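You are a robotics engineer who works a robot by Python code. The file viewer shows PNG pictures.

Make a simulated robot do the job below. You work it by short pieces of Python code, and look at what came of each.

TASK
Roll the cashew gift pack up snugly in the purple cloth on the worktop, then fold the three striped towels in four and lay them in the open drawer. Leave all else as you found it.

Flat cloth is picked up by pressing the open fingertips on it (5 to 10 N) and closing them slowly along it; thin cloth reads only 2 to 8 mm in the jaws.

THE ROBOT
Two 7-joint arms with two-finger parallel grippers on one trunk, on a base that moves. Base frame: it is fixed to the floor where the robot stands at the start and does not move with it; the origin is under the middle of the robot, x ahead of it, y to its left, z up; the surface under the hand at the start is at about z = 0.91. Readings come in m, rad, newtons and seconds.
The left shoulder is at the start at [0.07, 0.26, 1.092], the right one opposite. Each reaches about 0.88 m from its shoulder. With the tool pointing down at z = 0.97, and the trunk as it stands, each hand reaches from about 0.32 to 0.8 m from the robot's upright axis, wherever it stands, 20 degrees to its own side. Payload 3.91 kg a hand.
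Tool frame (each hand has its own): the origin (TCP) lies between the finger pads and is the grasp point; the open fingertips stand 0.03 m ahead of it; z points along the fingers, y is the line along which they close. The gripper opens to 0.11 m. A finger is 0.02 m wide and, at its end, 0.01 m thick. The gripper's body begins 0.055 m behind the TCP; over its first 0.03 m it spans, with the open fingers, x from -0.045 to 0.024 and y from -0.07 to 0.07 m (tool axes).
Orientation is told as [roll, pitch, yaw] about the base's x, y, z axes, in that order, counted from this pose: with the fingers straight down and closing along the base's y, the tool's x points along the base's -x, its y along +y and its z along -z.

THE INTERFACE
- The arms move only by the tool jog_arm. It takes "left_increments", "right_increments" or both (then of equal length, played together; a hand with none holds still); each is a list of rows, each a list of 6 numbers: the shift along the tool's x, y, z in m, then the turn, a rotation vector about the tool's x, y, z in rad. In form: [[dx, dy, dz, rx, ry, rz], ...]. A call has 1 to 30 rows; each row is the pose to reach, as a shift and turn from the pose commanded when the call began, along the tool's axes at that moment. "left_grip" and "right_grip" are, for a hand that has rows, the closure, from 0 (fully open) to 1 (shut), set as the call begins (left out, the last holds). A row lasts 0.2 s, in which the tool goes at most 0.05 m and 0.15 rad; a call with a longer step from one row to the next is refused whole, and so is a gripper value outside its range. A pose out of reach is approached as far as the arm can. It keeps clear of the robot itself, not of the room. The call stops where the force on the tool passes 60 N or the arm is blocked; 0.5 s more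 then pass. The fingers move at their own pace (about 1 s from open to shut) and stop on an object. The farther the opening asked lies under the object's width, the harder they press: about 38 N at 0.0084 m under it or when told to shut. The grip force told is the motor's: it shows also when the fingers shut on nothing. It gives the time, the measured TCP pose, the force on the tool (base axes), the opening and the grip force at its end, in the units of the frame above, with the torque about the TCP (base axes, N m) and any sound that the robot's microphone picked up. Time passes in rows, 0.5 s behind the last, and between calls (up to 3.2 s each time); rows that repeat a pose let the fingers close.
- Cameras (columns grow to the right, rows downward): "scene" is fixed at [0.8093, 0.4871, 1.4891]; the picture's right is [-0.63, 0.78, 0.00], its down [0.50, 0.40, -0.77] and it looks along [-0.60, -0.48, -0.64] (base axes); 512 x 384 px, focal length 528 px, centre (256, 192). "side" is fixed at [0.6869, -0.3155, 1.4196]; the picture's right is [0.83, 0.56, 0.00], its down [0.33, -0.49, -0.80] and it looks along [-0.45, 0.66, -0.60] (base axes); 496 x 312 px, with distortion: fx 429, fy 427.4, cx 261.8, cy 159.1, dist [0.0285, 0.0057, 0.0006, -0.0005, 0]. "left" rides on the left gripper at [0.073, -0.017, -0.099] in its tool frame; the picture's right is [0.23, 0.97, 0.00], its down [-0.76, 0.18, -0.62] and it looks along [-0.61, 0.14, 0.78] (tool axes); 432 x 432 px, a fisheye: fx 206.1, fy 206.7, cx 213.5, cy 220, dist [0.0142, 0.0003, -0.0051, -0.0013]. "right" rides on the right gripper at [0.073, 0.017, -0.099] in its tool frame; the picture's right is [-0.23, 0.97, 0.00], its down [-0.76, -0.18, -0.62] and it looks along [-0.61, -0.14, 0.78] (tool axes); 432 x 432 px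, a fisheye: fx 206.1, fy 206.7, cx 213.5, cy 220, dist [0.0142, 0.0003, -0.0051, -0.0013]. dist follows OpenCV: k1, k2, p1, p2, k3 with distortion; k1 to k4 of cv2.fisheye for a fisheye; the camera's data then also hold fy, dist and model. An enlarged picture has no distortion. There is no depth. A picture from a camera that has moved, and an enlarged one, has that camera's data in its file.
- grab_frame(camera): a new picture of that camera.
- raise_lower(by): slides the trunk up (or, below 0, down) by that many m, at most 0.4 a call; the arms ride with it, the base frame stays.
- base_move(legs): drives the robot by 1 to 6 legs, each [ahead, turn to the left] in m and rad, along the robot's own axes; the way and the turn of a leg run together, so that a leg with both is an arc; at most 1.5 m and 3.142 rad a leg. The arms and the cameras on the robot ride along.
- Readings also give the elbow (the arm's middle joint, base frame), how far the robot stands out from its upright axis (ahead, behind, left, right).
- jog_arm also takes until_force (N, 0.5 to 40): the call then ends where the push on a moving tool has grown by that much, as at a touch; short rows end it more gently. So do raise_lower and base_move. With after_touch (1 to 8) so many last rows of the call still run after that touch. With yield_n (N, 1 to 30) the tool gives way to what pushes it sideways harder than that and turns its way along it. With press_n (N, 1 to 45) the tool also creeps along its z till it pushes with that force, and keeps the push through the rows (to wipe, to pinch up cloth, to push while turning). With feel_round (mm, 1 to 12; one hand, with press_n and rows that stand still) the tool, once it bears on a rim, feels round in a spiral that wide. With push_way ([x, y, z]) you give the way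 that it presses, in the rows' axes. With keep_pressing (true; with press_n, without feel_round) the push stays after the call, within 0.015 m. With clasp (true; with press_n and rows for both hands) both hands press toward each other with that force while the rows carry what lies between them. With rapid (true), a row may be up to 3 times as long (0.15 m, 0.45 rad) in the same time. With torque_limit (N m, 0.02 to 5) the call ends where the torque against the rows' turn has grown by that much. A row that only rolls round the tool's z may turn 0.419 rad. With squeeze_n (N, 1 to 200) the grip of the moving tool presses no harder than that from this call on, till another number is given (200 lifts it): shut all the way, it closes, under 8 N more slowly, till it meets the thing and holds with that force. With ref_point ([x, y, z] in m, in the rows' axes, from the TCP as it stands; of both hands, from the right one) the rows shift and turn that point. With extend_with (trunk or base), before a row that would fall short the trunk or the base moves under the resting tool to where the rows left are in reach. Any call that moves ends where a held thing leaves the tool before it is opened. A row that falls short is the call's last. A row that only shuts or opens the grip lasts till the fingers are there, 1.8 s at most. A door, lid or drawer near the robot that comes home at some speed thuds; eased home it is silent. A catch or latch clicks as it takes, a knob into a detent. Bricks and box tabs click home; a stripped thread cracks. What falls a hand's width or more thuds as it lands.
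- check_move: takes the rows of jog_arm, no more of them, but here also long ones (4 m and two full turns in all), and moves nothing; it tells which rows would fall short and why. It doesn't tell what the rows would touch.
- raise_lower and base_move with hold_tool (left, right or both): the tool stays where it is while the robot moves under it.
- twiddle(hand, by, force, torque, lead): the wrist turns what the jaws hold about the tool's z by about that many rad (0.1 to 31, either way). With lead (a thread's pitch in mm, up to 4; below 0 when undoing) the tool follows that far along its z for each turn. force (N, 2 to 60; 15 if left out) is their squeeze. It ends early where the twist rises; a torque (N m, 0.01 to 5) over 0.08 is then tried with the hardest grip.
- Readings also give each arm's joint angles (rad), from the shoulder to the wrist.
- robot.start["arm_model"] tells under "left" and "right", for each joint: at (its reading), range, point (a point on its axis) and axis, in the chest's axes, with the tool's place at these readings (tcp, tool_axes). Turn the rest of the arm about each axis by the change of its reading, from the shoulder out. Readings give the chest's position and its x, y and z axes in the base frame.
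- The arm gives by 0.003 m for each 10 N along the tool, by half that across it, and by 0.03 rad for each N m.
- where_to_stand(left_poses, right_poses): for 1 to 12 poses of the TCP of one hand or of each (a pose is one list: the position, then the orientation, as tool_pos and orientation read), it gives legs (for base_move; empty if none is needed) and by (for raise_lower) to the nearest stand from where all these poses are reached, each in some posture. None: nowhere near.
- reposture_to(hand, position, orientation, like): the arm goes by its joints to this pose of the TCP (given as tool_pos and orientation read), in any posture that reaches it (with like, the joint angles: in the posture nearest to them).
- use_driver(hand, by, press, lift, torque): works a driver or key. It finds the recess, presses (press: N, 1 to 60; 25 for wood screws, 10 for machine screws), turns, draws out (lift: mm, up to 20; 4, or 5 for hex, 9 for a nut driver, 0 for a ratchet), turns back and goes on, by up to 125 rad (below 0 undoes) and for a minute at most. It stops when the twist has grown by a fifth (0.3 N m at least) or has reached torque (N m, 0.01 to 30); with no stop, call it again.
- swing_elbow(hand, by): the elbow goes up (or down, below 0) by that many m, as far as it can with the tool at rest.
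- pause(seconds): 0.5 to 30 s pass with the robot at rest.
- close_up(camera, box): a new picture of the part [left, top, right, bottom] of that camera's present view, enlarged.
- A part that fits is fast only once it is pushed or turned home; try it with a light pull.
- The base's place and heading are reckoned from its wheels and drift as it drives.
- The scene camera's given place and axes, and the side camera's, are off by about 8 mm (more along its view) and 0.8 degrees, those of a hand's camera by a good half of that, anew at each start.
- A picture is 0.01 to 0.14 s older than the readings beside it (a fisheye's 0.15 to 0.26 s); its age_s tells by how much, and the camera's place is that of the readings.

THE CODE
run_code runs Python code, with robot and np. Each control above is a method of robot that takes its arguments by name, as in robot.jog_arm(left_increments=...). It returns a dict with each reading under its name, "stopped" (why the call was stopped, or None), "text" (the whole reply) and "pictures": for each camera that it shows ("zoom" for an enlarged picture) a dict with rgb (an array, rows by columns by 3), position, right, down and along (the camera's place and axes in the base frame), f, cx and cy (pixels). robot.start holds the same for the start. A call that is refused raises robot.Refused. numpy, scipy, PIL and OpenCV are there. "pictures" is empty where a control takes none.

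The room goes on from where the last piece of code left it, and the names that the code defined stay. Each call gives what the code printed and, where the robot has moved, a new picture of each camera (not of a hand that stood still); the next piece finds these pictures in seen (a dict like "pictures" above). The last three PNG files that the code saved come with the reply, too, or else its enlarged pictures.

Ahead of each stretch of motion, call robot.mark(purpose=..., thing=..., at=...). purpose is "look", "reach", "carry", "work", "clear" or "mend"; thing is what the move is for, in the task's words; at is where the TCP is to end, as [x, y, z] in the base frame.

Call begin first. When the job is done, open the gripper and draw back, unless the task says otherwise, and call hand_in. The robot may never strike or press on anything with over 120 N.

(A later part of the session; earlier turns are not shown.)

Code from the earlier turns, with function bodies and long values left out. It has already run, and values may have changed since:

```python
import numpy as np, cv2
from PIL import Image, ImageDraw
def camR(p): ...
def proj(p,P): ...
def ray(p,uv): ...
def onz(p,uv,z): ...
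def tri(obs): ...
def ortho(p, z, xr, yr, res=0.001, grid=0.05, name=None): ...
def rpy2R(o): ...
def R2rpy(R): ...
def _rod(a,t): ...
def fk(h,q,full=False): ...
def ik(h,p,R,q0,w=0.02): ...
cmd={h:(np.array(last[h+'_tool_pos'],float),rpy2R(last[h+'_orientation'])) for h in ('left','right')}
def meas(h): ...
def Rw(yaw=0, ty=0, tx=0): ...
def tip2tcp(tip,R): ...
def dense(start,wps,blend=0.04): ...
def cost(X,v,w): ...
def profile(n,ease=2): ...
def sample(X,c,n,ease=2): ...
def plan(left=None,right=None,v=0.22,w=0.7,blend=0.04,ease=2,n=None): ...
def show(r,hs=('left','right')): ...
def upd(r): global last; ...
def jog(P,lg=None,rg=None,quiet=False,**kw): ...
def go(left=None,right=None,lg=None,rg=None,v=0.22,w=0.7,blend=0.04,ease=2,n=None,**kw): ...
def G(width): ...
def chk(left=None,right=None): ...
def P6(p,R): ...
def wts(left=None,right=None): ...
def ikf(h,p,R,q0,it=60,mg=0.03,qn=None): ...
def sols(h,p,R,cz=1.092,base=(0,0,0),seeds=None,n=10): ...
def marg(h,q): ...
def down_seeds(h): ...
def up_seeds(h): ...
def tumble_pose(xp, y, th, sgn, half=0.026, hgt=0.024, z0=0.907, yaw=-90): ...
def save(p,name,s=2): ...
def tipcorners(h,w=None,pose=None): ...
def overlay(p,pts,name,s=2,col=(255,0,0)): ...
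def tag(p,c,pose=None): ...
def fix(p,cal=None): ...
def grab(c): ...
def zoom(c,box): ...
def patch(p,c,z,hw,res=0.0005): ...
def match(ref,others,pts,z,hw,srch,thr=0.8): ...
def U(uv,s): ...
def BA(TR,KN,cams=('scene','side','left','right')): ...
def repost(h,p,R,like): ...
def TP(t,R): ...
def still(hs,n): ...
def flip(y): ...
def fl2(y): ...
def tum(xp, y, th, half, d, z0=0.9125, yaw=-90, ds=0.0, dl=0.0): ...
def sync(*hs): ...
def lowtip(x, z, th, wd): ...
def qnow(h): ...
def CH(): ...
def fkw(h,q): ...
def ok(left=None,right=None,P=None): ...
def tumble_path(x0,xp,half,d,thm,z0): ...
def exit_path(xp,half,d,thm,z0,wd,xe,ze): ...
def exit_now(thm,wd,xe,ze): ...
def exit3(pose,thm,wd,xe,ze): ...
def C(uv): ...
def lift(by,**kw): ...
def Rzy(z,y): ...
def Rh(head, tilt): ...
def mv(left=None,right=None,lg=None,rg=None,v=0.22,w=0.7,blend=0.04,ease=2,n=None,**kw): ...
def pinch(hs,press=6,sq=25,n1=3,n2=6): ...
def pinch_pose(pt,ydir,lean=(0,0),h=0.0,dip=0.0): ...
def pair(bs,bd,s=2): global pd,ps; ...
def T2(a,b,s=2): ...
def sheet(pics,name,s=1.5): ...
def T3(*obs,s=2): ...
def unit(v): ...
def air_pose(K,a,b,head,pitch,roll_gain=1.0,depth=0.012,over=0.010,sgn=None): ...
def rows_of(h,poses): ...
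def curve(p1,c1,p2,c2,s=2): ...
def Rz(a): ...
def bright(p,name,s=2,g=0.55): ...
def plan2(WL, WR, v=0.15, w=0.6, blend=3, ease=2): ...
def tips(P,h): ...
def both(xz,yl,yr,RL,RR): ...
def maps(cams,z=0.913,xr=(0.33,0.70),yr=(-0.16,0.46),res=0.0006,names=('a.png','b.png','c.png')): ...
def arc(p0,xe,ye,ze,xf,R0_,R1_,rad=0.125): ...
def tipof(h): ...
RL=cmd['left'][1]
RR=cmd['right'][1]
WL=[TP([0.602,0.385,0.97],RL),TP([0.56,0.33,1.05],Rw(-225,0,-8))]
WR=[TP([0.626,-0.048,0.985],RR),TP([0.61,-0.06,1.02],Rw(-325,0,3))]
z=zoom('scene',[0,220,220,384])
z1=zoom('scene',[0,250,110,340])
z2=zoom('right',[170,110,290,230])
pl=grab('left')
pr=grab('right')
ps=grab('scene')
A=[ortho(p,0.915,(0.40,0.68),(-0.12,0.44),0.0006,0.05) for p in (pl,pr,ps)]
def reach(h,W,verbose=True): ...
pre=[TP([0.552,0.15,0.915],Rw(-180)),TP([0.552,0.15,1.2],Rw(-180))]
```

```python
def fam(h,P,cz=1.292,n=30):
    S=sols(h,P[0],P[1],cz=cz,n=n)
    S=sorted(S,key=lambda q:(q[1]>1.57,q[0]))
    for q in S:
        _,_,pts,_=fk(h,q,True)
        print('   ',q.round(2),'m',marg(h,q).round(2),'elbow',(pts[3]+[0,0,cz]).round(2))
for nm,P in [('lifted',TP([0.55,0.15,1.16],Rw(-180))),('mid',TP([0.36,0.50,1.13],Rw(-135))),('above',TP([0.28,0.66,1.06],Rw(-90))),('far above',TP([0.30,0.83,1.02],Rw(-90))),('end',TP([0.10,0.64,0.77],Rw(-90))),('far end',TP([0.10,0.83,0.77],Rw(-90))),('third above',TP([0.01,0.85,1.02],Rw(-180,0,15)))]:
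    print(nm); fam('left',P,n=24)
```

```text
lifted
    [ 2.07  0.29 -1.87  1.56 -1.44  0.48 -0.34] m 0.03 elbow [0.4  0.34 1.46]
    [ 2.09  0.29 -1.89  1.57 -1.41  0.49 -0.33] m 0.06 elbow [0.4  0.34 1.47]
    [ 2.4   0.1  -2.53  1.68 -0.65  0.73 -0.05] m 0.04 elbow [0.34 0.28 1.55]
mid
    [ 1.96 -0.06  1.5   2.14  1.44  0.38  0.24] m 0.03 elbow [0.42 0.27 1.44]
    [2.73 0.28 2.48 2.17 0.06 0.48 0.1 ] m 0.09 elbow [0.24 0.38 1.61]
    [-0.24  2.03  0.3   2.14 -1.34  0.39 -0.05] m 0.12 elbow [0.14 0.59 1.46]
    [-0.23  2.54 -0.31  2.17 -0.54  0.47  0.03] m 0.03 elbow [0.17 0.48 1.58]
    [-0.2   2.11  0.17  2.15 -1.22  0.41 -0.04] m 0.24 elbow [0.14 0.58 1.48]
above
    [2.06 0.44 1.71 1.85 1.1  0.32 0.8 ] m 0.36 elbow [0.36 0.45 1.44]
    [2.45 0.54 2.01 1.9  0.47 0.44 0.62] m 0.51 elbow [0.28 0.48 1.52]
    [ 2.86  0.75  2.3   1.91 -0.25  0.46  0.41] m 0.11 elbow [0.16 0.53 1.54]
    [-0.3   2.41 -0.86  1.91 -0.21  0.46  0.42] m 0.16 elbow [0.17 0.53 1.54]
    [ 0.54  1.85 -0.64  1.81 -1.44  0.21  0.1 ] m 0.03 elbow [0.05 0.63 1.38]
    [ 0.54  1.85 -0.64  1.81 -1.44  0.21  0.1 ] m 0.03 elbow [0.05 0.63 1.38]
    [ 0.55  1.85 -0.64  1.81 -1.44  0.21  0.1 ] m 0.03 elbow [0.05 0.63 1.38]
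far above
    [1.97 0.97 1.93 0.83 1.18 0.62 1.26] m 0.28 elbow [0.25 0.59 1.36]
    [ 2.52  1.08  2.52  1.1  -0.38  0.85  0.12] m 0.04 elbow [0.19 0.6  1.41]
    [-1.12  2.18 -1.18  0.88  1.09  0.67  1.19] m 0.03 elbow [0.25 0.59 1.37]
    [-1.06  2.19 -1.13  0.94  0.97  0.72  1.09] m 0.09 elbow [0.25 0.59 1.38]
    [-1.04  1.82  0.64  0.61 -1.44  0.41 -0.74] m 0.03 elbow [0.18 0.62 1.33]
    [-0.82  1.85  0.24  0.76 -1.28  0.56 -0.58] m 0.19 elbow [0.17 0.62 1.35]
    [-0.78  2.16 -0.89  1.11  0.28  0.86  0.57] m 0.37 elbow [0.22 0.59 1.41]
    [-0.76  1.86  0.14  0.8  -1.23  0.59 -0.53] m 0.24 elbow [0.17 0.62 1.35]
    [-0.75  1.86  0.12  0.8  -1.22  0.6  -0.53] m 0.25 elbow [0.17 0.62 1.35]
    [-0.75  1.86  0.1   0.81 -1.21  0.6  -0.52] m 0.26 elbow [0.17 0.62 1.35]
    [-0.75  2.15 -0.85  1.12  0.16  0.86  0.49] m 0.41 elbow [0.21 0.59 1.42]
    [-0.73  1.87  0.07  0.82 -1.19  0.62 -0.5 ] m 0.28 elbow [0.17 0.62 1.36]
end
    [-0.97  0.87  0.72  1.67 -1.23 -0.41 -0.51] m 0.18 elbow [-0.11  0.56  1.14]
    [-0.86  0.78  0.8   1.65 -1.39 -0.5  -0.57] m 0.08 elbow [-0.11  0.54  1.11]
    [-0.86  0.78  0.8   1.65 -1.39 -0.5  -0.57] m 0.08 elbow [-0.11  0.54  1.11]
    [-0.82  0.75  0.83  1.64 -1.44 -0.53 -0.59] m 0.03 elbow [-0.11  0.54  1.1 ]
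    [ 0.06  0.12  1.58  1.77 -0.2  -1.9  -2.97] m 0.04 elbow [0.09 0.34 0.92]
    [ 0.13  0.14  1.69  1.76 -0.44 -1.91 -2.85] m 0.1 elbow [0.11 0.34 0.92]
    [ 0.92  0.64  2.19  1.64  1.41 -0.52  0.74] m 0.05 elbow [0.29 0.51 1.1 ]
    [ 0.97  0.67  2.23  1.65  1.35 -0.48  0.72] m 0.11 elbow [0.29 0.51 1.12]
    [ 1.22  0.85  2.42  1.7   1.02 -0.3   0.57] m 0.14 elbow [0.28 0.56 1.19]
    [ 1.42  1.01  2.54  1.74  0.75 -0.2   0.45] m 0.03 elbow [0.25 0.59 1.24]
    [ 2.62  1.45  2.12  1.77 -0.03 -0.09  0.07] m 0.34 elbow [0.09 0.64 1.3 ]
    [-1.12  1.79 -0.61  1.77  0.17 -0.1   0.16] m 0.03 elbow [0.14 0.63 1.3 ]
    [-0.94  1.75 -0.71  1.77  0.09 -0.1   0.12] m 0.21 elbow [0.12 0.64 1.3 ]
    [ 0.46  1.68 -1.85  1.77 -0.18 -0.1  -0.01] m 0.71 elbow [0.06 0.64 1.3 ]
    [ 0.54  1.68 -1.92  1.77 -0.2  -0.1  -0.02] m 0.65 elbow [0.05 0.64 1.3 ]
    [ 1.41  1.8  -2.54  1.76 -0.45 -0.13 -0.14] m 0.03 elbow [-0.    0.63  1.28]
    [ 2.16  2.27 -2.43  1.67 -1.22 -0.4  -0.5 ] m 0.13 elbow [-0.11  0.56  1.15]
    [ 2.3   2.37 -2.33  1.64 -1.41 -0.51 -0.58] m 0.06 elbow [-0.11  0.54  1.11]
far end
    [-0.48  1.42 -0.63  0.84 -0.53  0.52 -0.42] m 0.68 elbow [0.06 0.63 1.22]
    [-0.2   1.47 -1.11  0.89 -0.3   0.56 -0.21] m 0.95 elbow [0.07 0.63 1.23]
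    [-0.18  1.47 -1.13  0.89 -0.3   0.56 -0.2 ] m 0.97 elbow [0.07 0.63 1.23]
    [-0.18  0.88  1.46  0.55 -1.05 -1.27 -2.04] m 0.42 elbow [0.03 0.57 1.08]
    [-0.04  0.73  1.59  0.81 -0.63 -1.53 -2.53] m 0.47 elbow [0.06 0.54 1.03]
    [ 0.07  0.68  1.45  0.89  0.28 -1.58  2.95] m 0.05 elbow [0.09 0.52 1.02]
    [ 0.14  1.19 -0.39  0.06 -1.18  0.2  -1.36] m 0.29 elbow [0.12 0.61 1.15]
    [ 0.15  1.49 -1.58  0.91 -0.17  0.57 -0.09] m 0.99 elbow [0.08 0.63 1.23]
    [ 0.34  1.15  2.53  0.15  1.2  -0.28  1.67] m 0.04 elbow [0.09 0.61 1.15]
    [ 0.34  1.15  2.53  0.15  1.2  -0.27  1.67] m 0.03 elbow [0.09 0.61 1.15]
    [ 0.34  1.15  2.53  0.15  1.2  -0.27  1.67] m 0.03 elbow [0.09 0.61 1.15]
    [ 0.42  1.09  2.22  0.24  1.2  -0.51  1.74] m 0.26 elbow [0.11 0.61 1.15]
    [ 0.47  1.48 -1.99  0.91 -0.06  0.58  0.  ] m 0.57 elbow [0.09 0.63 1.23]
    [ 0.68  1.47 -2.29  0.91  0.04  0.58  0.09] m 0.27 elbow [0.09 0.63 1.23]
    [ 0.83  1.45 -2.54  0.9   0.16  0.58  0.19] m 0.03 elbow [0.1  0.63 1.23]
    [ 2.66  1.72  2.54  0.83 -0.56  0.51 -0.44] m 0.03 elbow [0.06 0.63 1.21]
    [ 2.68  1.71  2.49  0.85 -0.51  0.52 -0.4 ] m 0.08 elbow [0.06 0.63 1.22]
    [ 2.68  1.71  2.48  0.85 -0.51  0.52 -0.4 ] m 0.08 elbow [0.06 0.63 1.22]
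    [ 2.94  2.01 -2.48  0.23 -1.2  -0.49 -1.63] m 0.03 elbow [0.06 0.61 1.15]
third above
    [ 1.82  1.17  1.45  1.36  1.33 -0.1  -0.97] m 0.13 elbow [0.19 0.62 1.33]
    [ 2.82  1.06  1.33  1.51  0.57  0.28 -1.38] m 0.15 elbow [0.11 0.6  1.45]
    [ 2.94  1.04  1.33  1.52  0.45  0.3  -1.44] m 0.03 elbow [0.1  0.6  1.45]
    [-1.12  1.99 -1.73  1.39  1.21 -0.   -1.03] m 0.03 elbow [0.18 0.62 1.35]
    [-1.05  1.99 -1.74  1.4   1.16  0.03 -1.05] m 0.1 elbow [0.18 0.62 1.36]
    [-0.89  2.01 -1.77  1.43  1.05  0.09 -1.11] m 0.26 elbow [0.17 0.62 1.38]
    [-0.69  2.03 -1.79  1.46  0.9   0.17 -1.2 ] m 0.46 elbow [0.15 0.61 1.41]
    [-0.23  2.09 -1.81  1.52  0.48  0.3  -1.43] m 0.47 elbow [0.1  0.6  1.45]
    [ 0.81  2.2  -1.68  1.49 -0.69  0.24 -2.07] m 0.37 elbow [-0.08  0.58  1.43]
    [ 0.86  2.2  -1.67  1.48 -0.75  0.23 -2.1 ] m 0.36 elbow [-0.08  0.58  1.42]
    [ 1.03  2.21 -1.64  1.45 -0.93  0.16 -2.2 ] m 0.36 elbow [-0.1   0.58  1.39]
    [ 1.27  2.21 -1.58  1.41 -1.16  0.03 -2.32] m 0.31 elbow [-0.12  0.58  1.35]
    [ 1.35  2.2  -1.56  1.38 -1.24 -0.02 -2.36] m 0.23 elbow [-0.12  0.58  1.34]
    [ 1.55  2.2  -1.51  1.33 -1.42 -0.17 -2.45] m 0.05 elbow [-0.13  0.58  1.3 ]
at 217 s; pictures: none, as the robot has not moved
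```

```python
def tst(h,W,pre=[]):
    P=plan(**{h:W},v=0.5,w=1.5,blend=0.04,ease=0)[h] if False else W
    r=robot.check_move(**{h+'_increments':rows_of(h,pre+P)}); t=r['text']
    return 'OK' if 'every row is in reach' in t else t[t.find('row'):t.find('; another') if '; another' in t else 150][:150]
pre=[TP([0.552,0.15,0.915],Rw(-180)),TP([0.552,0.15,1.16],Rw(-180))]
for tx in (0,20,40,55):
  for ty in (0,-25):
    for (xm,ym) in ((0.30,0.40),(0.42,0.55)):
        W=[TP([0.42,0.33,1.16],Rw(-170,ty/2,tx/2)),TP([xm,ym,1.15 if xm>0.35 else 1.10],Rw(-150,ty,tx)),TP([0.26,0.62,1.07],Rw(-150,ty,tx)),TP([0.20,0.80,1.03],Rw(-150,ty/2,tx)),TP([0.20,0.72,0.88],Rw(-150,0,tx/2)),TP([0.20,0.64,0.77],Rw(-150,0,5))]
        print(tx,ty,(xm,ym),tst('left',W,pre))
```

```text
0 0 (0.3, 0.4) row 4, 5, 6, 7, 8 (row 4: joint 3, 4 at its end (1 is at the shoulder); short by 0.033 m and 0.07 rad
0 0 (0.42, 0.55) row 4, 5, 6, 7, 8 (row 4: joint 3, 5 at its end (1 is at the shoulder); short by 0.031 m and 0.052 rad
0 -25 (0.3, 0.4) row 4, 5, 6, 7, 8 (row 4: joint 3, 4 at its end (1 is at the shoulder); short by 0.119 m and 0.314 rad
0 -25 (0.42, 0.55) row 4, 5, 6, 7, 8 (row 4: joint 1, 3, 5 at its end (1 is at the shoulder); short by 0.041 m and 0.07 rad
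20 0 (0.3, 0.4) row 4, 5, 6, 7, 8 (row 4: joint 3, 4 at its end (1 is at the shoulder); short by 0.063 m and 0.157 rad
20 0 (0.42, 0.55) row 4, 5, 6, 7, 8 (row 4: joint 3, 5 at its end (1 is at the shoulder); short by 0.042 m and 0.07 rad
20 -25 (0.3, 0.4) row 4, 5, 6, 7, 8 (row 4: joint 4 at its end (1 is at the shoulder); short by 0.131 m and 0.332 rad
20 -25 (0.42, 0.55) row 4, 5, 6, 7, 8 (row 4: joint 3, 5 at its end (1 is at the shoulder); short by 0.034 m and 0.052 rad
40 0 (0.3, 0.4) row 4, 5, 6, 7, 8 (row 4: joint 3, 4 at its end (1 is at the shoulder); short by 0.073 m and 0.227 rad
40 0 (0.42, 0.55) row 4, 5, 6, 7, 8 (row 4: joint 3, 5 at its end (1 is at the shoulder); short by 0.069 m and 0.175 rad
40 -25 (0.3, 0.4) row 4, 5, 6, 7, 8 (row 4: joint 3, 4 at its end (1 is at the shoulder); short by 0.136 m and 0.401 rad
40 -25 (0.42, 0.55) row 4, 5, 6, 7, 8 (row 4: joint 3, 4, 5 at its end (1 is at the shoulder); short by 0.064 m and 0.14 rad
55 0 (0.3, 0.4) row 4, 5, 6, 7, 8 (row 4: joint 3, 4 at its end (1 is at the shoulder); short by 0.071 m and 0.279 rad
55 0 (0.42, 0.55) row 4, 5, 6, 7, 8 (row 4: joint 3, 5 at its end (1 is at the shoulder); short by 0.095 m and 0.279 rad
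55 -25 (0.3, 0.4) row 4, 5, 6, 7, 8 (row 4: joint 3, 4 at its end (1 is at the shoulder); short by 0.138 m and 0.489 rad
55 -25 (0.42, 0.55) row 4, 5, 6, 7, 8 (row 4: joint 3, 4 at its end (1 is at the shoulder); short by 0.149 m and 0.384 rad
at 217 s; pictures: scene, side
```

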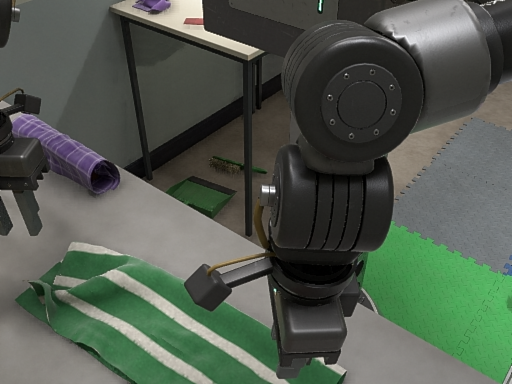

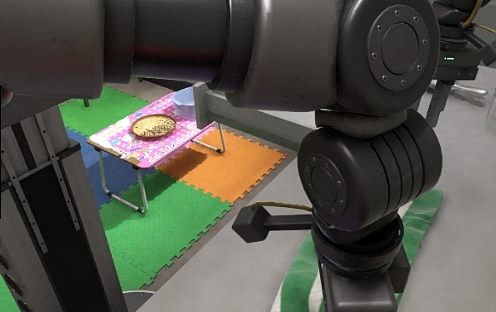

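```python
for tx in (-15,-30,-45):
  for ty in (0,-20,20):
    for (xm,ym) in ((0.33,0.47),(0.42,0.55)):
        W=[TP([0.47,0.33,1.16],Rw(-170,ty/2,tx/2)),TP([xm,ym,1.15 if xm>0.35 else 1.09],Rw(-150,ty,tx)),TP([0.27,0.62,1.03],Rw(-150,ty,tx)),TP([0.22,0.75,1.0],Rw(-150,ty/2,tx/3)),TP([0.20,0.72,0.88],Rw(-150,0,0)),TP([0.20,0.64,0.77],Rw(-150,0,0))]
        print(tx,ty,(xm,ym),tst('left',W,pre))
def jpath(h,qa,qb,n=11):
    for t in np.linspace(0,1,n):
        q=qa+(qb-qa)*t; p,R,pts=fkw(h,q); tp=p+0.03*R[:,2]
        print(round(t,1),'tip',tp.round(2),'z',R[:,2].round(2),'y',R[:,1].round(2),'elbow',pts[3].round(2))
jpath('left',np.array([2.2,0.22,-2.1,1.62,-1.15,0.6,-0.22]),np.array([-0.78,2.16,-0.89,1.11,0.28,0.86,0.57]))
```

```text
-15 0 (0.33, 0.47) row 4, 5, 6, 7, 8 (row 4: joint 3, 5 at its end (1 is at the shoulder); short by 0.023 m and 0.035 rad
-15 0 (0.42, 0.55) row 4, 5, 6, 7, 8 (row 4: joint 3, 5 at its end (1 is at the shoulder); short by 0.024 m and 0.035 rad
-15 -20 (0.33, 0.47) row 4, 5, 6, 7, 8 (row 4: joint 1, 3, 5 at its end (1 is at the shoulder); short by 0.055 m and 0.105 rad
-15 -20 (0.42, 0.55) row 4, 5, 6, 7, 8 (row 4: joint 1, 3, 5 at its end (1 is at the shoulder); short by 0.027 m and 0.052 rad
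-15 20 (0.33, 0.47) row 4, 5, 6, 7, 8 (row 4: joint 3, 5 at its end (1 is at the shoulder); short by 0.012 m and 0.017 rad
-15 20 (0.42, 0.55) row 4, 5, 6, 7, 8 (row 4: joint 3, 5 at its end (1 is at the shoulder); short by 0.092 m and 0.14 rad
-30 0 (0.33, 0.47) row 4, 5, 6, 7, 8 (row 4: joint 3, 5 at its end (1 is at the shoulder); short by 0.03 m and 0.052 rad
-30 0 (0.42, 0.55) row 4, 5, 6, 7, 8 (row 4: joint 3, 5 at its end (1 is at the shoulder); short by 0.031 m and 0.052 rad
-30 -20 (0.33, 0.47) OK
-30 -20 (0.42, 0.55) row 4, 5, 6, 7, 8 (row 4: joint 3, 5 at its end (1 is at the shoulder); short by 0.025 m and 0.052 rad
-30 20 (0.33, 0.47) row 4, 5, 6, 7, 8 (row 4: joint 3, 5 at its end (1 is at the shoulder); short by 0.019 m and 0.035 rad
-30 20 (0.42, 0.55) row 4, 5, 6, 7, 8 (row 4: joint 3, 5 at its end (1 is at the shoulder); short by 0.102 m and 0.192 rad
-45 0 (0.33, 0.47) row 4, 5, 6, 7, 8 (row 4: joint 3, 5 at its end (1 is at the shoulder); short by 0.03 m and 0.07 rad
-45 0 (0.42, 0.55) row 4, 5, 6, 7, 8 (row 4: joint 3, 5 at its end (1 is at the shoulder); short by 0.041 m and 0.087 rad
-45 -20 (0.33, 0.47) OK
-45 -20 (0.42, 0.55) row 4 (row 4: joint 5 at its end (1 is at the shoulder); short by 0.013 m and 0.035 rad
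-45 20 (0.33, 0.47) row 4, 5, 6, 7, 8 (row 4: joint 3, 5 at its end (1 is at the shoulder); short by 0.026 m and 0.052 rad
-45 20 (0.42, 0.55) row 4, 5, 6, 7, 8 (row 4: joint 3, 5 at its end (1 is at the shoulder); short by 0.113 m and 0.227 rad
0.0 tip [0.54 0.13 1.16] z [-0.   -0.02 -1.  ] y [-0.02 -1.    0.02] elbow [0.38 0.32 1.5 ]
0.1 tip [0.54 0.12 1.07] z [-0.2  -0.35 -0.92] y [ 0.19 -0.93  0.31] elbow [0.41 0.39 1.4 ]
0.2 tip [0.53 0.13 1.  ] z [-0.25 -0.62 -0.74] y [ 0.49 -0.74  0.46] elbow [0.4  0.45 1.29]
0.3 tip [0.51 0.19 0.93] z [-0.16 -0.79 -0.59] y [ 0.76 -0.48  0.44] elbow [0.34 0.51 1.21]
0.4 tip [0.48 0.28 0.85] z [ 0.02 -0.84 -0.54] y [ 0.92 -0.2   0.33] elbow [0.27 0.56 1.17]
0.5 tip [0.41 0.41 0.8 ] z [ 0.18 -0.78 -0.6 ] y [0.98 0.06 0.21] elbow [0.18 0.6  1.17]
0.6 tip [0.33 0.54 0.78] z [ 0.27 -0.64 -0.72] y [0.96 0.25 0.14] elbow [0.12 0.63 1.2 ]
0.7 tip [0.25 0.66 0.82] z [ 0.27 -0.45 -0.85] y [0.93 0.33 0.12] elbow [0.08 0.64 1.27]
0.8 tip [0.21 0.76 0.89] z [ 0.21 -0.26 -0.94] y [0.94 0.31 0.12] elbow [0.09 0.64 1.34]
0.9 tip [0.23 0.82 0.97] z [ 0.11 -0.11 -0.99] y [0.98 0.19 0.09] elbow [0.14 0.62 1.39]
1.0 tip [0.3  0.83 1.02] z [ 0.   -0.01 -1.  ] y [ 1.   -0.01  0.  ] elbow [0.22 0.59 1.41]
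at 217 s; pictures: scene, side
```

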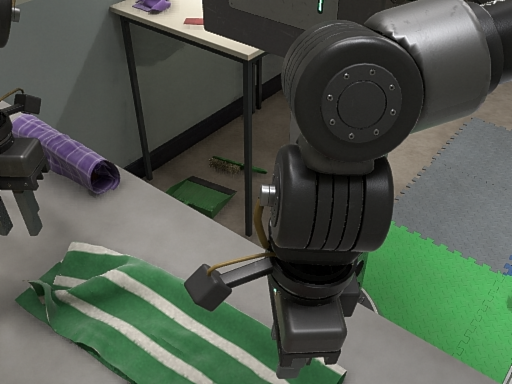

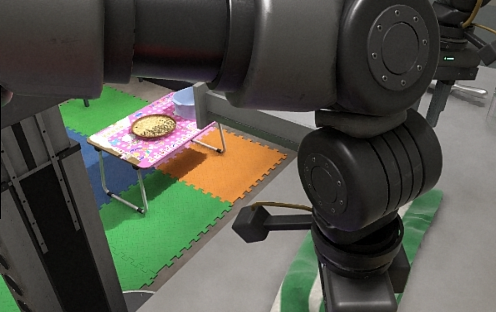

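```python
def Rc(yaw,t):
    # closing direction by yaw; fingers lean towards the tool's +y by t degrees
    R=Rw(yaw); y=R[:,1]; z=np.array([0,0,-1.]); a=np.radians(t)
    return Rzy(z*np.cos(a)+y*np.sin(a), y*np.cos(a)-z*np.sin(a))
print(Rc(-145,36)[:,2],Rc(-145,36)[:,1],np.allclose(Rc(-145,0),Rw(-145)))
import itertools,time
t0=time.time()
for t,yaw,m,zz in itertools.product((35,50,62),(-120,-145,-170),((0.30,0.46),(0.36,0.52)),(1.10,)):
    W=[TP([0.47,0.30,1.16],Rc((yaw-180)/2,t/2)),TP([m[0],m[1],1.15],Rc(yaw,t)),TP([0.25,0.57,zz],Rc(yaw,t)),TP([0.24,0.65,1.03],Rc(yaw,t*0.8)),TP([0.22,0.7,0.92],Rc(yaw,t*0.5)),TP([0.15,0.75,0.77],Rc(yaw,0))]
    print(t,yaw,m,zz,tst('left',W,pre))
print(time.time()-t0)
```

```text
[ 0.3371 -0.4815 -0.809 ] [ 0.464  -0.6627  0.5878] True
35 -120 (0.3, 0.46) 1.1 OK
35 -120 (0.36, 0.52) 1.1 OK
35 -145 (0.3, 0.46) 1.1 OK
35 -145 (0.36, 0.52) 1.1 row 4, 5, 6, 7, 8 (row 4: joint 1, 5 at its end (1 is at the shoulder); short by 0.075 m and 0.122 rad
35 -170 (0.3, 0.46) 1.1 row 4, 5, 6, 7, 8 (row 4: joint 1, 3, 5 at its end (1 is at the shoulder); short by 0.067 m and 0.087 rad
35 -170 (0.36, 0.52) 1.1 row 4, 5, 6, 7, 8 (row 4: joint 3, 5 at its end (1 is at the shoulder); short by 0.058 m and 0.07 rad
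50 -120 (0.3, 0.46) 1.1 OK
50 -120 (0.36, 0.52) 1.1 OK
50 -145 (0.3, 0.46) 1.1 OK
50 -145 (0.36, 0.52) 1.1 OK
50 -170 (0.3, 0.46) 1.1 OK
50 -170 (0.36, 0.52) 1.1 row 4, 5, 6, 7, 8 (row 4: joint 3, 5 at its end (1 is at the shoulder); short by 0.058 m and 0.087 rad
62 -120 (0.3, 0.46) 1.1 OK
62 -120 (0.36, 0.52) 1.1 OK
62 -145 (0.3, 0.46) 1.1 OK
62 -145 (0.36, 0.52) 1.1 OK
62 -170 (0.3, 0.46) 1.1 OK
62 -170 (0.36, 0.52) 1.1 row 4, 5, 6, 7, 8 (row 4: joint 5 at its end (1 is at the shoulder); short by 0.054 m and 0.105 rad
2.543762683868408
at 217 s; pictures: scene, side
```

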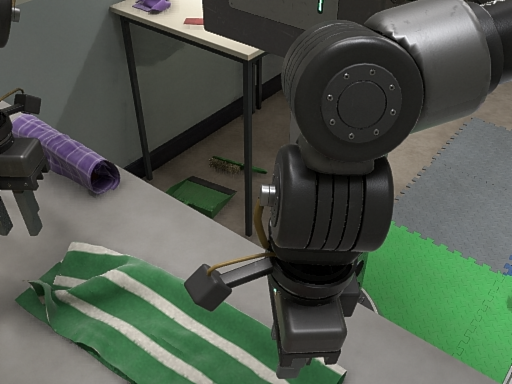

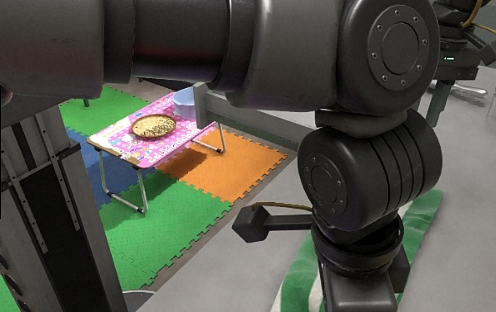

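```python
car=[TP([0.47,0.30,1.16],Rc(-150,22)),TP([0.32,0.48,1.15],Rc(-115,45))]
def laneX(y,x0=0.32): return [TP([0.27,0.60,1.09],Rc(-100,45)),TP([x0-0.02,y,1.03],Rc(-90,40)),TP([x0-0.01,y,0.98],Rc(-90,35)),TP([x0-0.07,y,0.92],Rc(-90,30)),TP([x0-0.16,y,0.84],Rc(-90,20)),TP([x0-0.21,y,0.775],Rc(-90,12))]
back=[TP([0.25,0.62,1.0],Rc(-100,30)),TP([0.36,0.48,1.05],Rc(-115,35)),TP([0.50,0.30,1.10],Rc(-115,10))]
for y in (0.65,0.85): print(y,tst('left',car+laneX(y),pre),tst('left',car+laneX(y)+back,pre))
L3=[TP([0.22,0.60,1.09],Rc(-115,45)),TP([0.08,0.66,1.05],Rc(-150,35)),TP([0.015,0.63,0.98],Rc(-180,25)),TP([0.015,0.69,0.92],Rc(-180,20)),TP([0.015,0.78,0.84],Rc(-180,10)),TP([0.015,0.83,0.775],Rc(-180,0))]
print(tst('left',car+L3,pre))
L3b=[TP([0.22,0.60,1.09],Rc(-115,45)),TP([0.10,0.74,1.05],Rc(-150,20)),TP([0.015,0.86,0.98],Rc(-180,-15)),TP([0.015,0.80,0.92],Rc(-180,-15)),TP([0.015,0.71,0.84],Rc(-180,-10)),TP([0.015,0.66,0.775],Rc(-180,-5))]
print(tst('left',car+L3b,pre),tst('left',car+L3b+back,pre))
```

```text
0.65 OK OK
0.85 OK OK
OK
OK OK
at 217 s; pictures: scene, side
```

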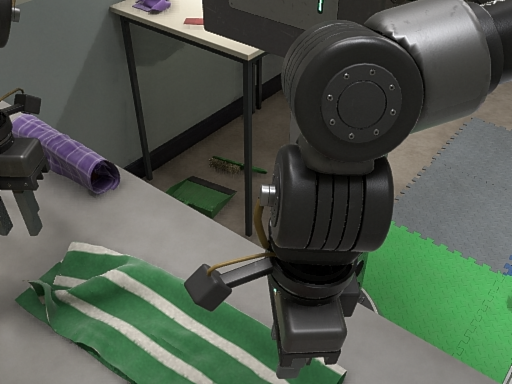

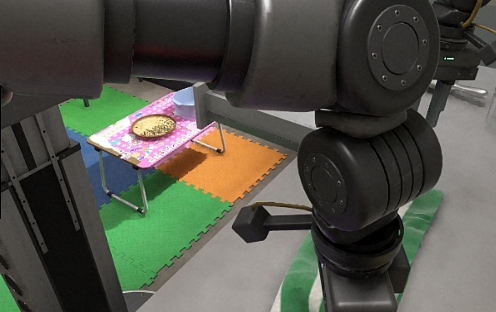

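```python
robot.mark(purpose='reach',thing='green striped towel',at=[0.552,0.149,0.944])
Pp=pinch_pose((0.552,0.149),(0.04,-1),h=0.006)
WL=[(Pp[0]+[0,0.01,0.06],Pp[1]),Pp]
WR=[TP([0.53,-0.11,1.06],Rw(-295,0,3)),TP([0.45,-0.16,1.07],Rw(-270,0,10))]
mv(left=WL,right=WR,lg=G(0.05),v=0.2)
save(grab('left'),'a.png'); save(grab('right'),'b.png')
```

```text
left [0.551  0.1479 0.9474] [   0.    -0.3 -177.7] F [0.3, 0.7, 0.1] w 0.05 g 0.1 q [1.63, 0.279, -1.984, 1.52, -1.176, 0.082, -0.286]
right [ 0.4511 -0.166   1.0992] [  0.1 -10.1  90.3] F [-0.2, 0.0, -0.1] w 0.0299 g 0.0 q [1.99, 0.55, -1.927, 2.129, -1.093, 0.236, 1.587]
t 219.1 stopped None
at 219 s; pictures: scene, right, left, side, a.png, b.png
```

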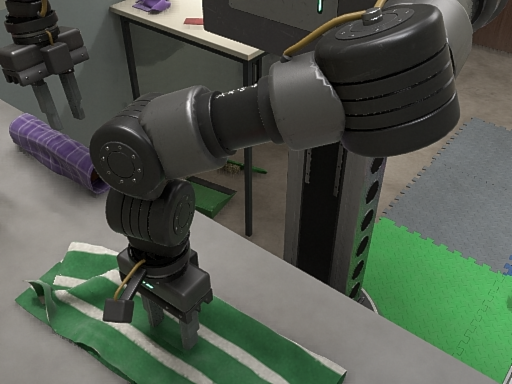

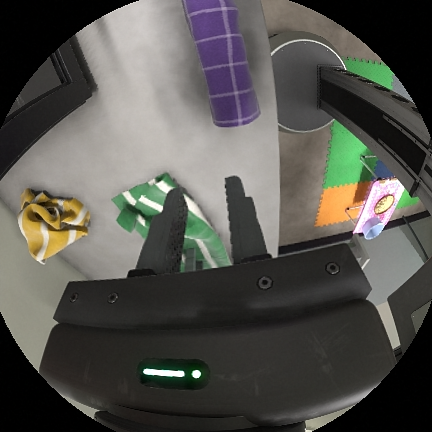

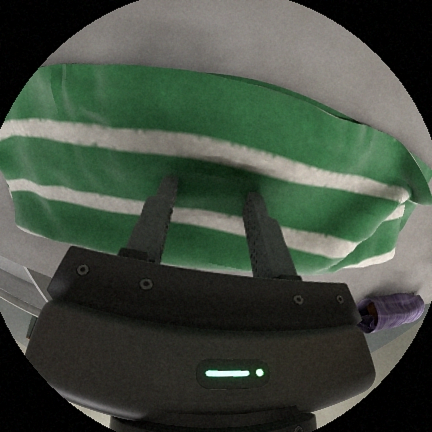

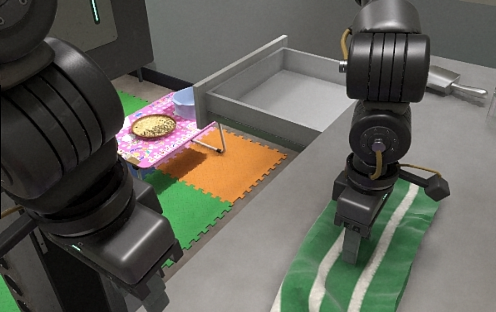

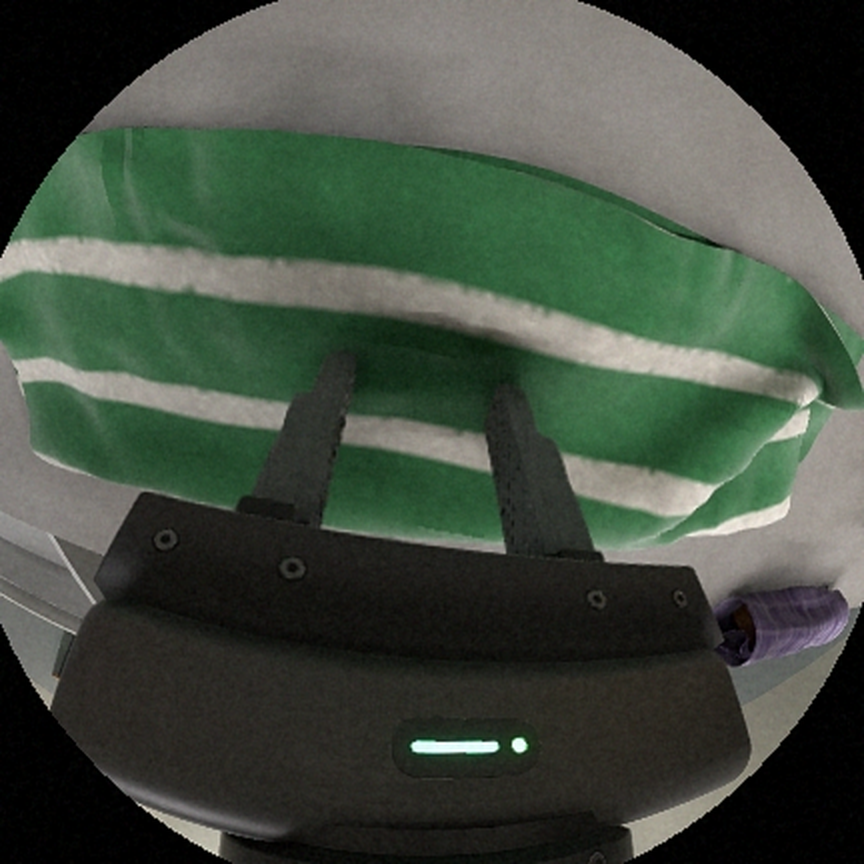

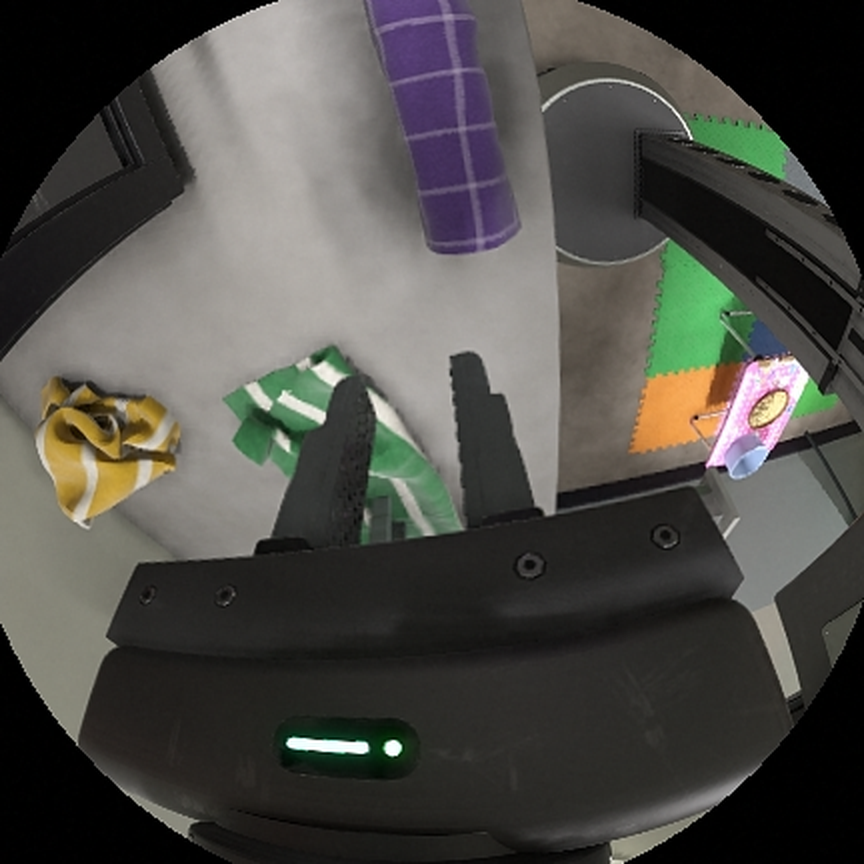

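```python
robot.mark(purpose='work',thing='green striped towel',at=[0.552,0.149,0.943])
r=pinch('left',press=8,sq=30,n1=3,n2=7)
save(grab('left'),'a.png'); save(zoom('scene',[60,240,300,384]),'b.png'); save(zoom('side',[260,170,470,312]),'c.png')
```

```text
pressed [[0.9, -0.5, 6.3]] [0.9416]
left [0.5512 0.1481 0.9415] [  -0.1    0.  -177.7] F [-0.3, 1.1, 7.2] w 0.002 g 38.2 q [1.618, 0.276, -1.988, 1.508, -1.171, 0.07, -0.293]
t 223.3 stopped None
at 223 s; pictures: scene, left, side, a.png, b.png, c.png
```

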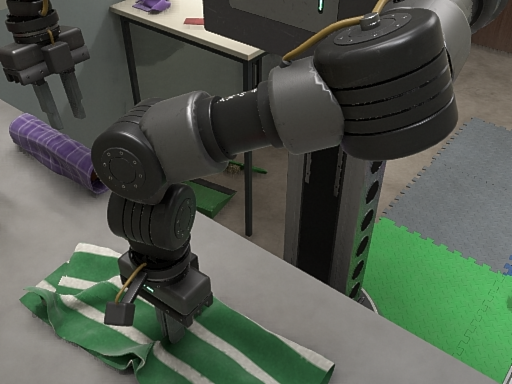

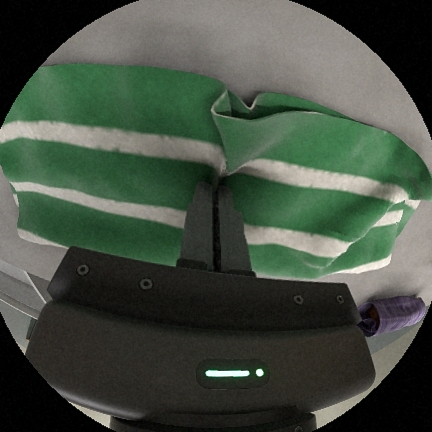

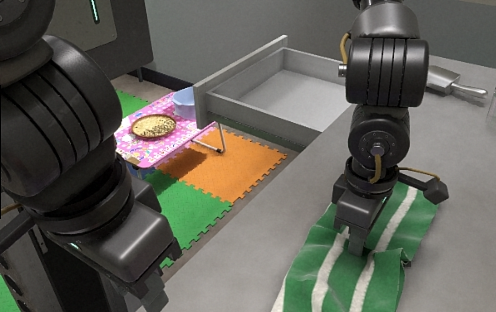

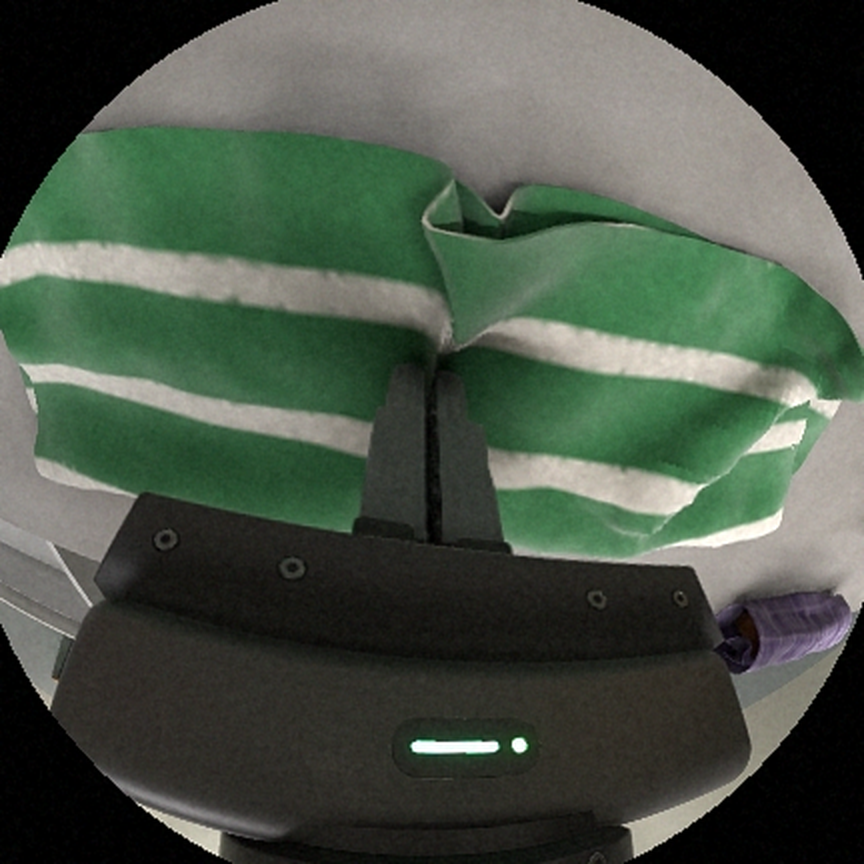

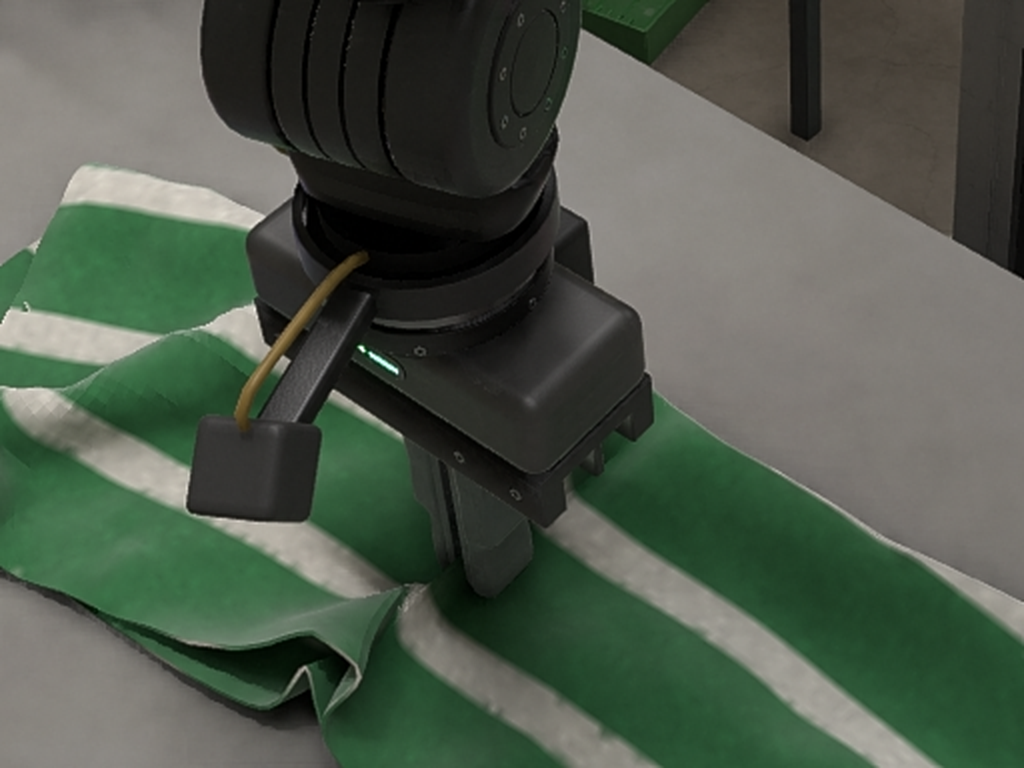

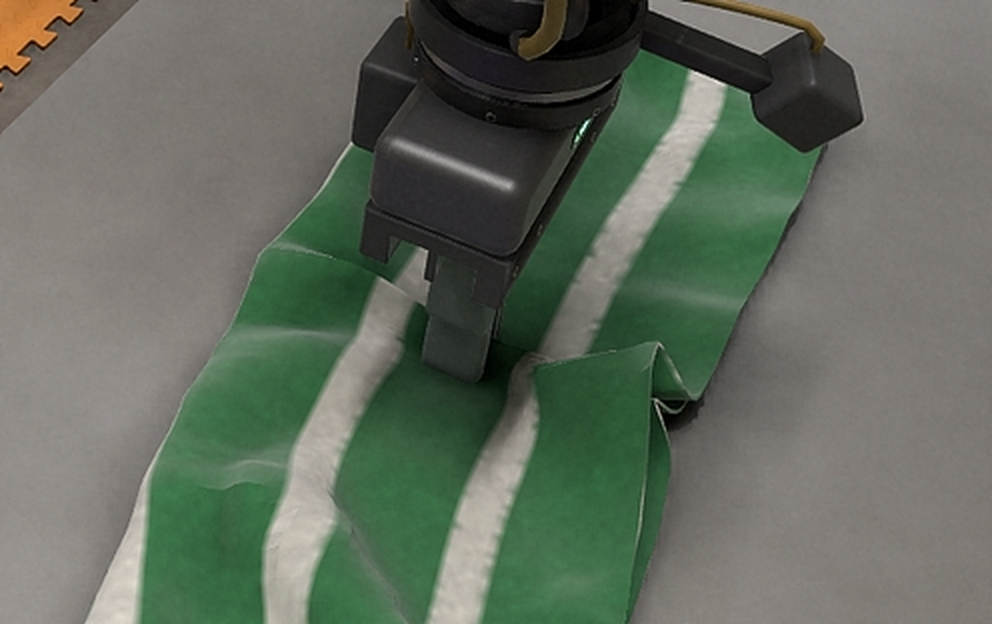

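```python
robot.mark(purpose='work',thing='green striped towel',at=[0.552,0.149,1.01])
cmd['left']=(meas('left')[0],Pp[1])
mv(left=[TP([0.552,0.149,0.98],Pp[1])],v=0.08,squeeze_n=200)
save(grab('left'),'a.png'); save(zoom('scene',[20,200,300,384]),'b.png'); save(zoom('side',[260,150,470,312]),'c.png')
```

```text
left [0.5518 0.1492 1.0066] [  -0.1   -0.1 -177.7] F [0.5, 0.1, -0.3] w 0.002 g 38.1 q [1.766, 0.288, -2.002, 1.592, -1.194, 0.182, -0.234]
t 225.1 stopped None
at 225 s; pictures: scene, left, side, a.png, b.png, c.png
```

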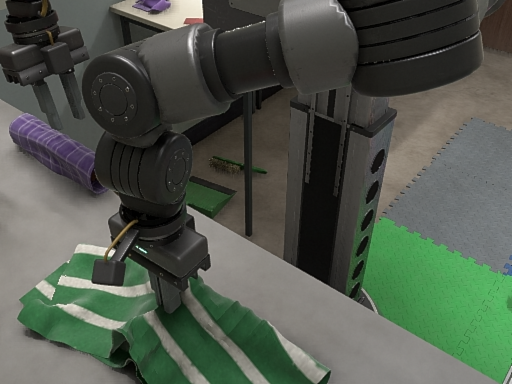

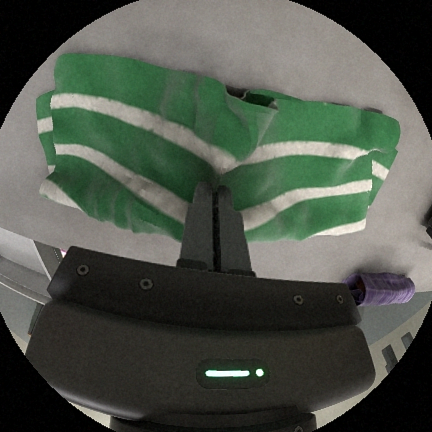

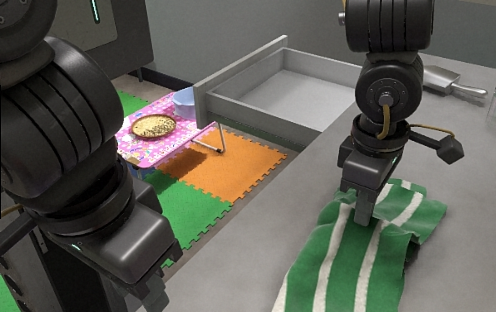

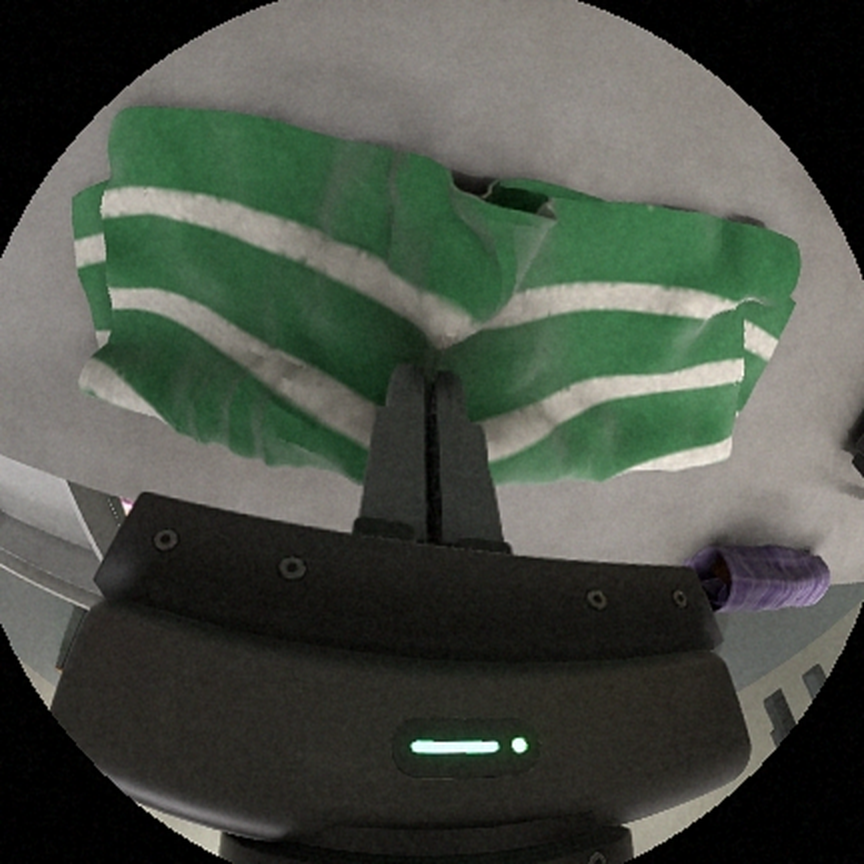

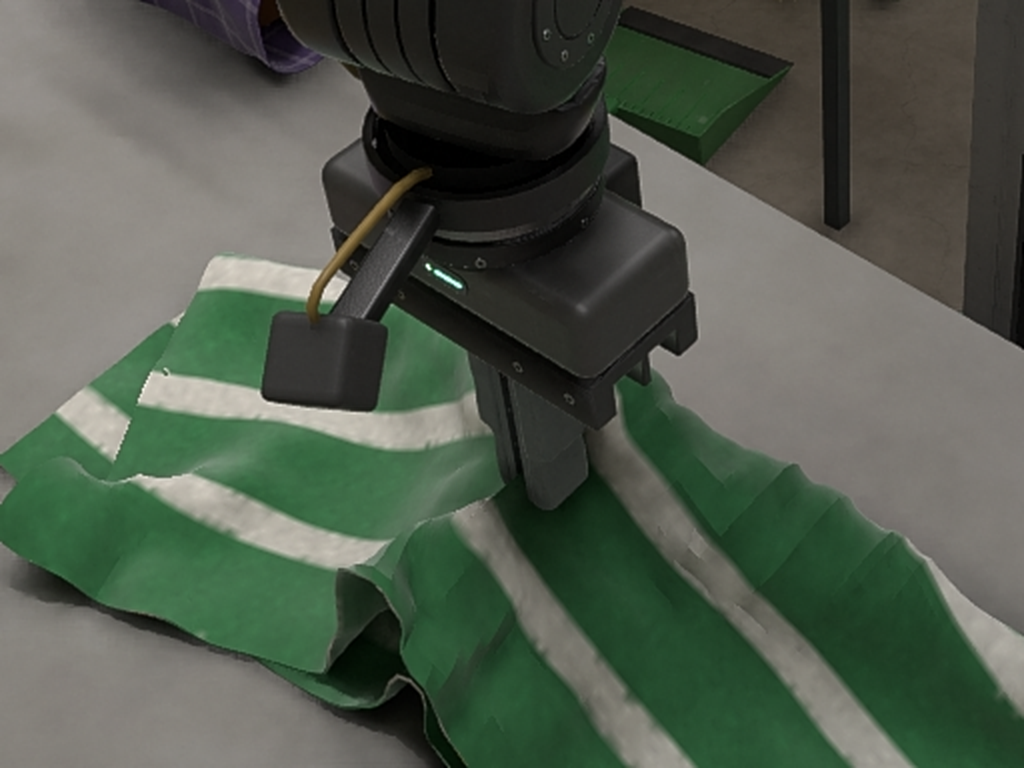

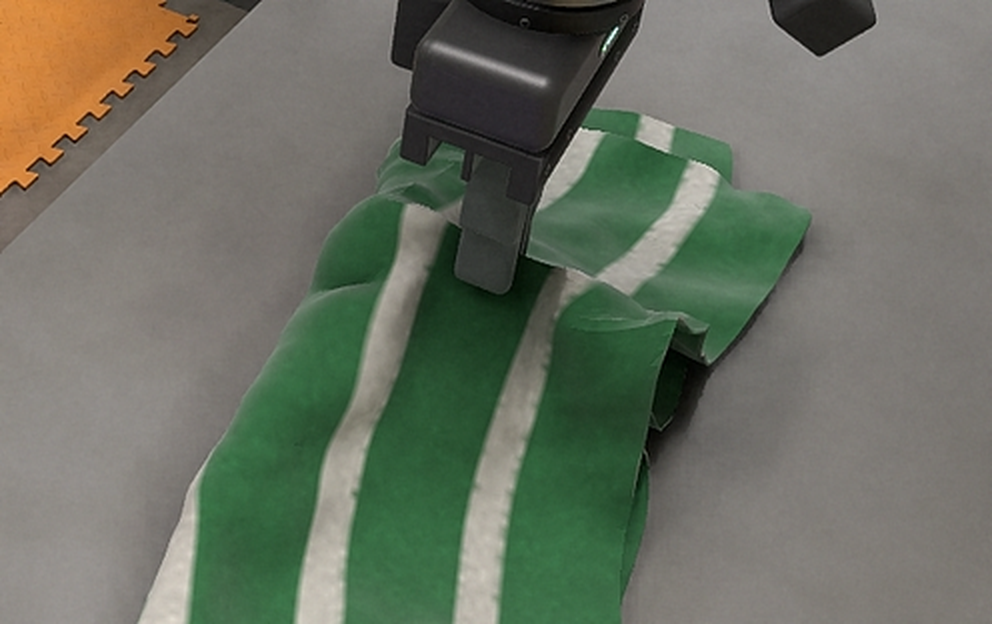

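```python
robot.mark(purpose='mend',thing='green striped towel',at=[0.552,0.149,0.943])
mv(left=[TP([0.5515,0.1485,0.9135],Pp[1])],v=0.08)
r=jog(still(['left'],2),press_n=4,quiet=True); print(r['left_ft_force'],r['left_tool_pos'])
r=jog(still(['left'],5),lg=G(0.095),press_n=4)
save(grab('left'),'a.png'); save(zoom('scene',[10,200,360,384]),'b.png'); save(zoom('side',[260,150,470,312]),'c.png')
```

```text
left [0.5518 0.1486 0.9417] [  -0.1   -0.1 -177.6] F [0.2, -0.1, 4.0] w 0.002 g 38.6 q [1.644, 0.265, -2.039, 1.518, -1.127, 0.094, -0.272]
t 226.9 stopped None
[-0.2, 0.3, 3.5] [0.5517, 0.1487, 0.9417]
left [0.551  0.1491 0.9417] [   0.1    0.1 -177.6] F [0.2, 0.7, 3.7] w 0.095 g 0.1 q [1.642, 0.271, -2.037, 1.524, -1.124, 0.089, -0.272]
t 229.7 stopped None
at 230 s; pictures: scene, left, side, a.png, b.png, c.png
```

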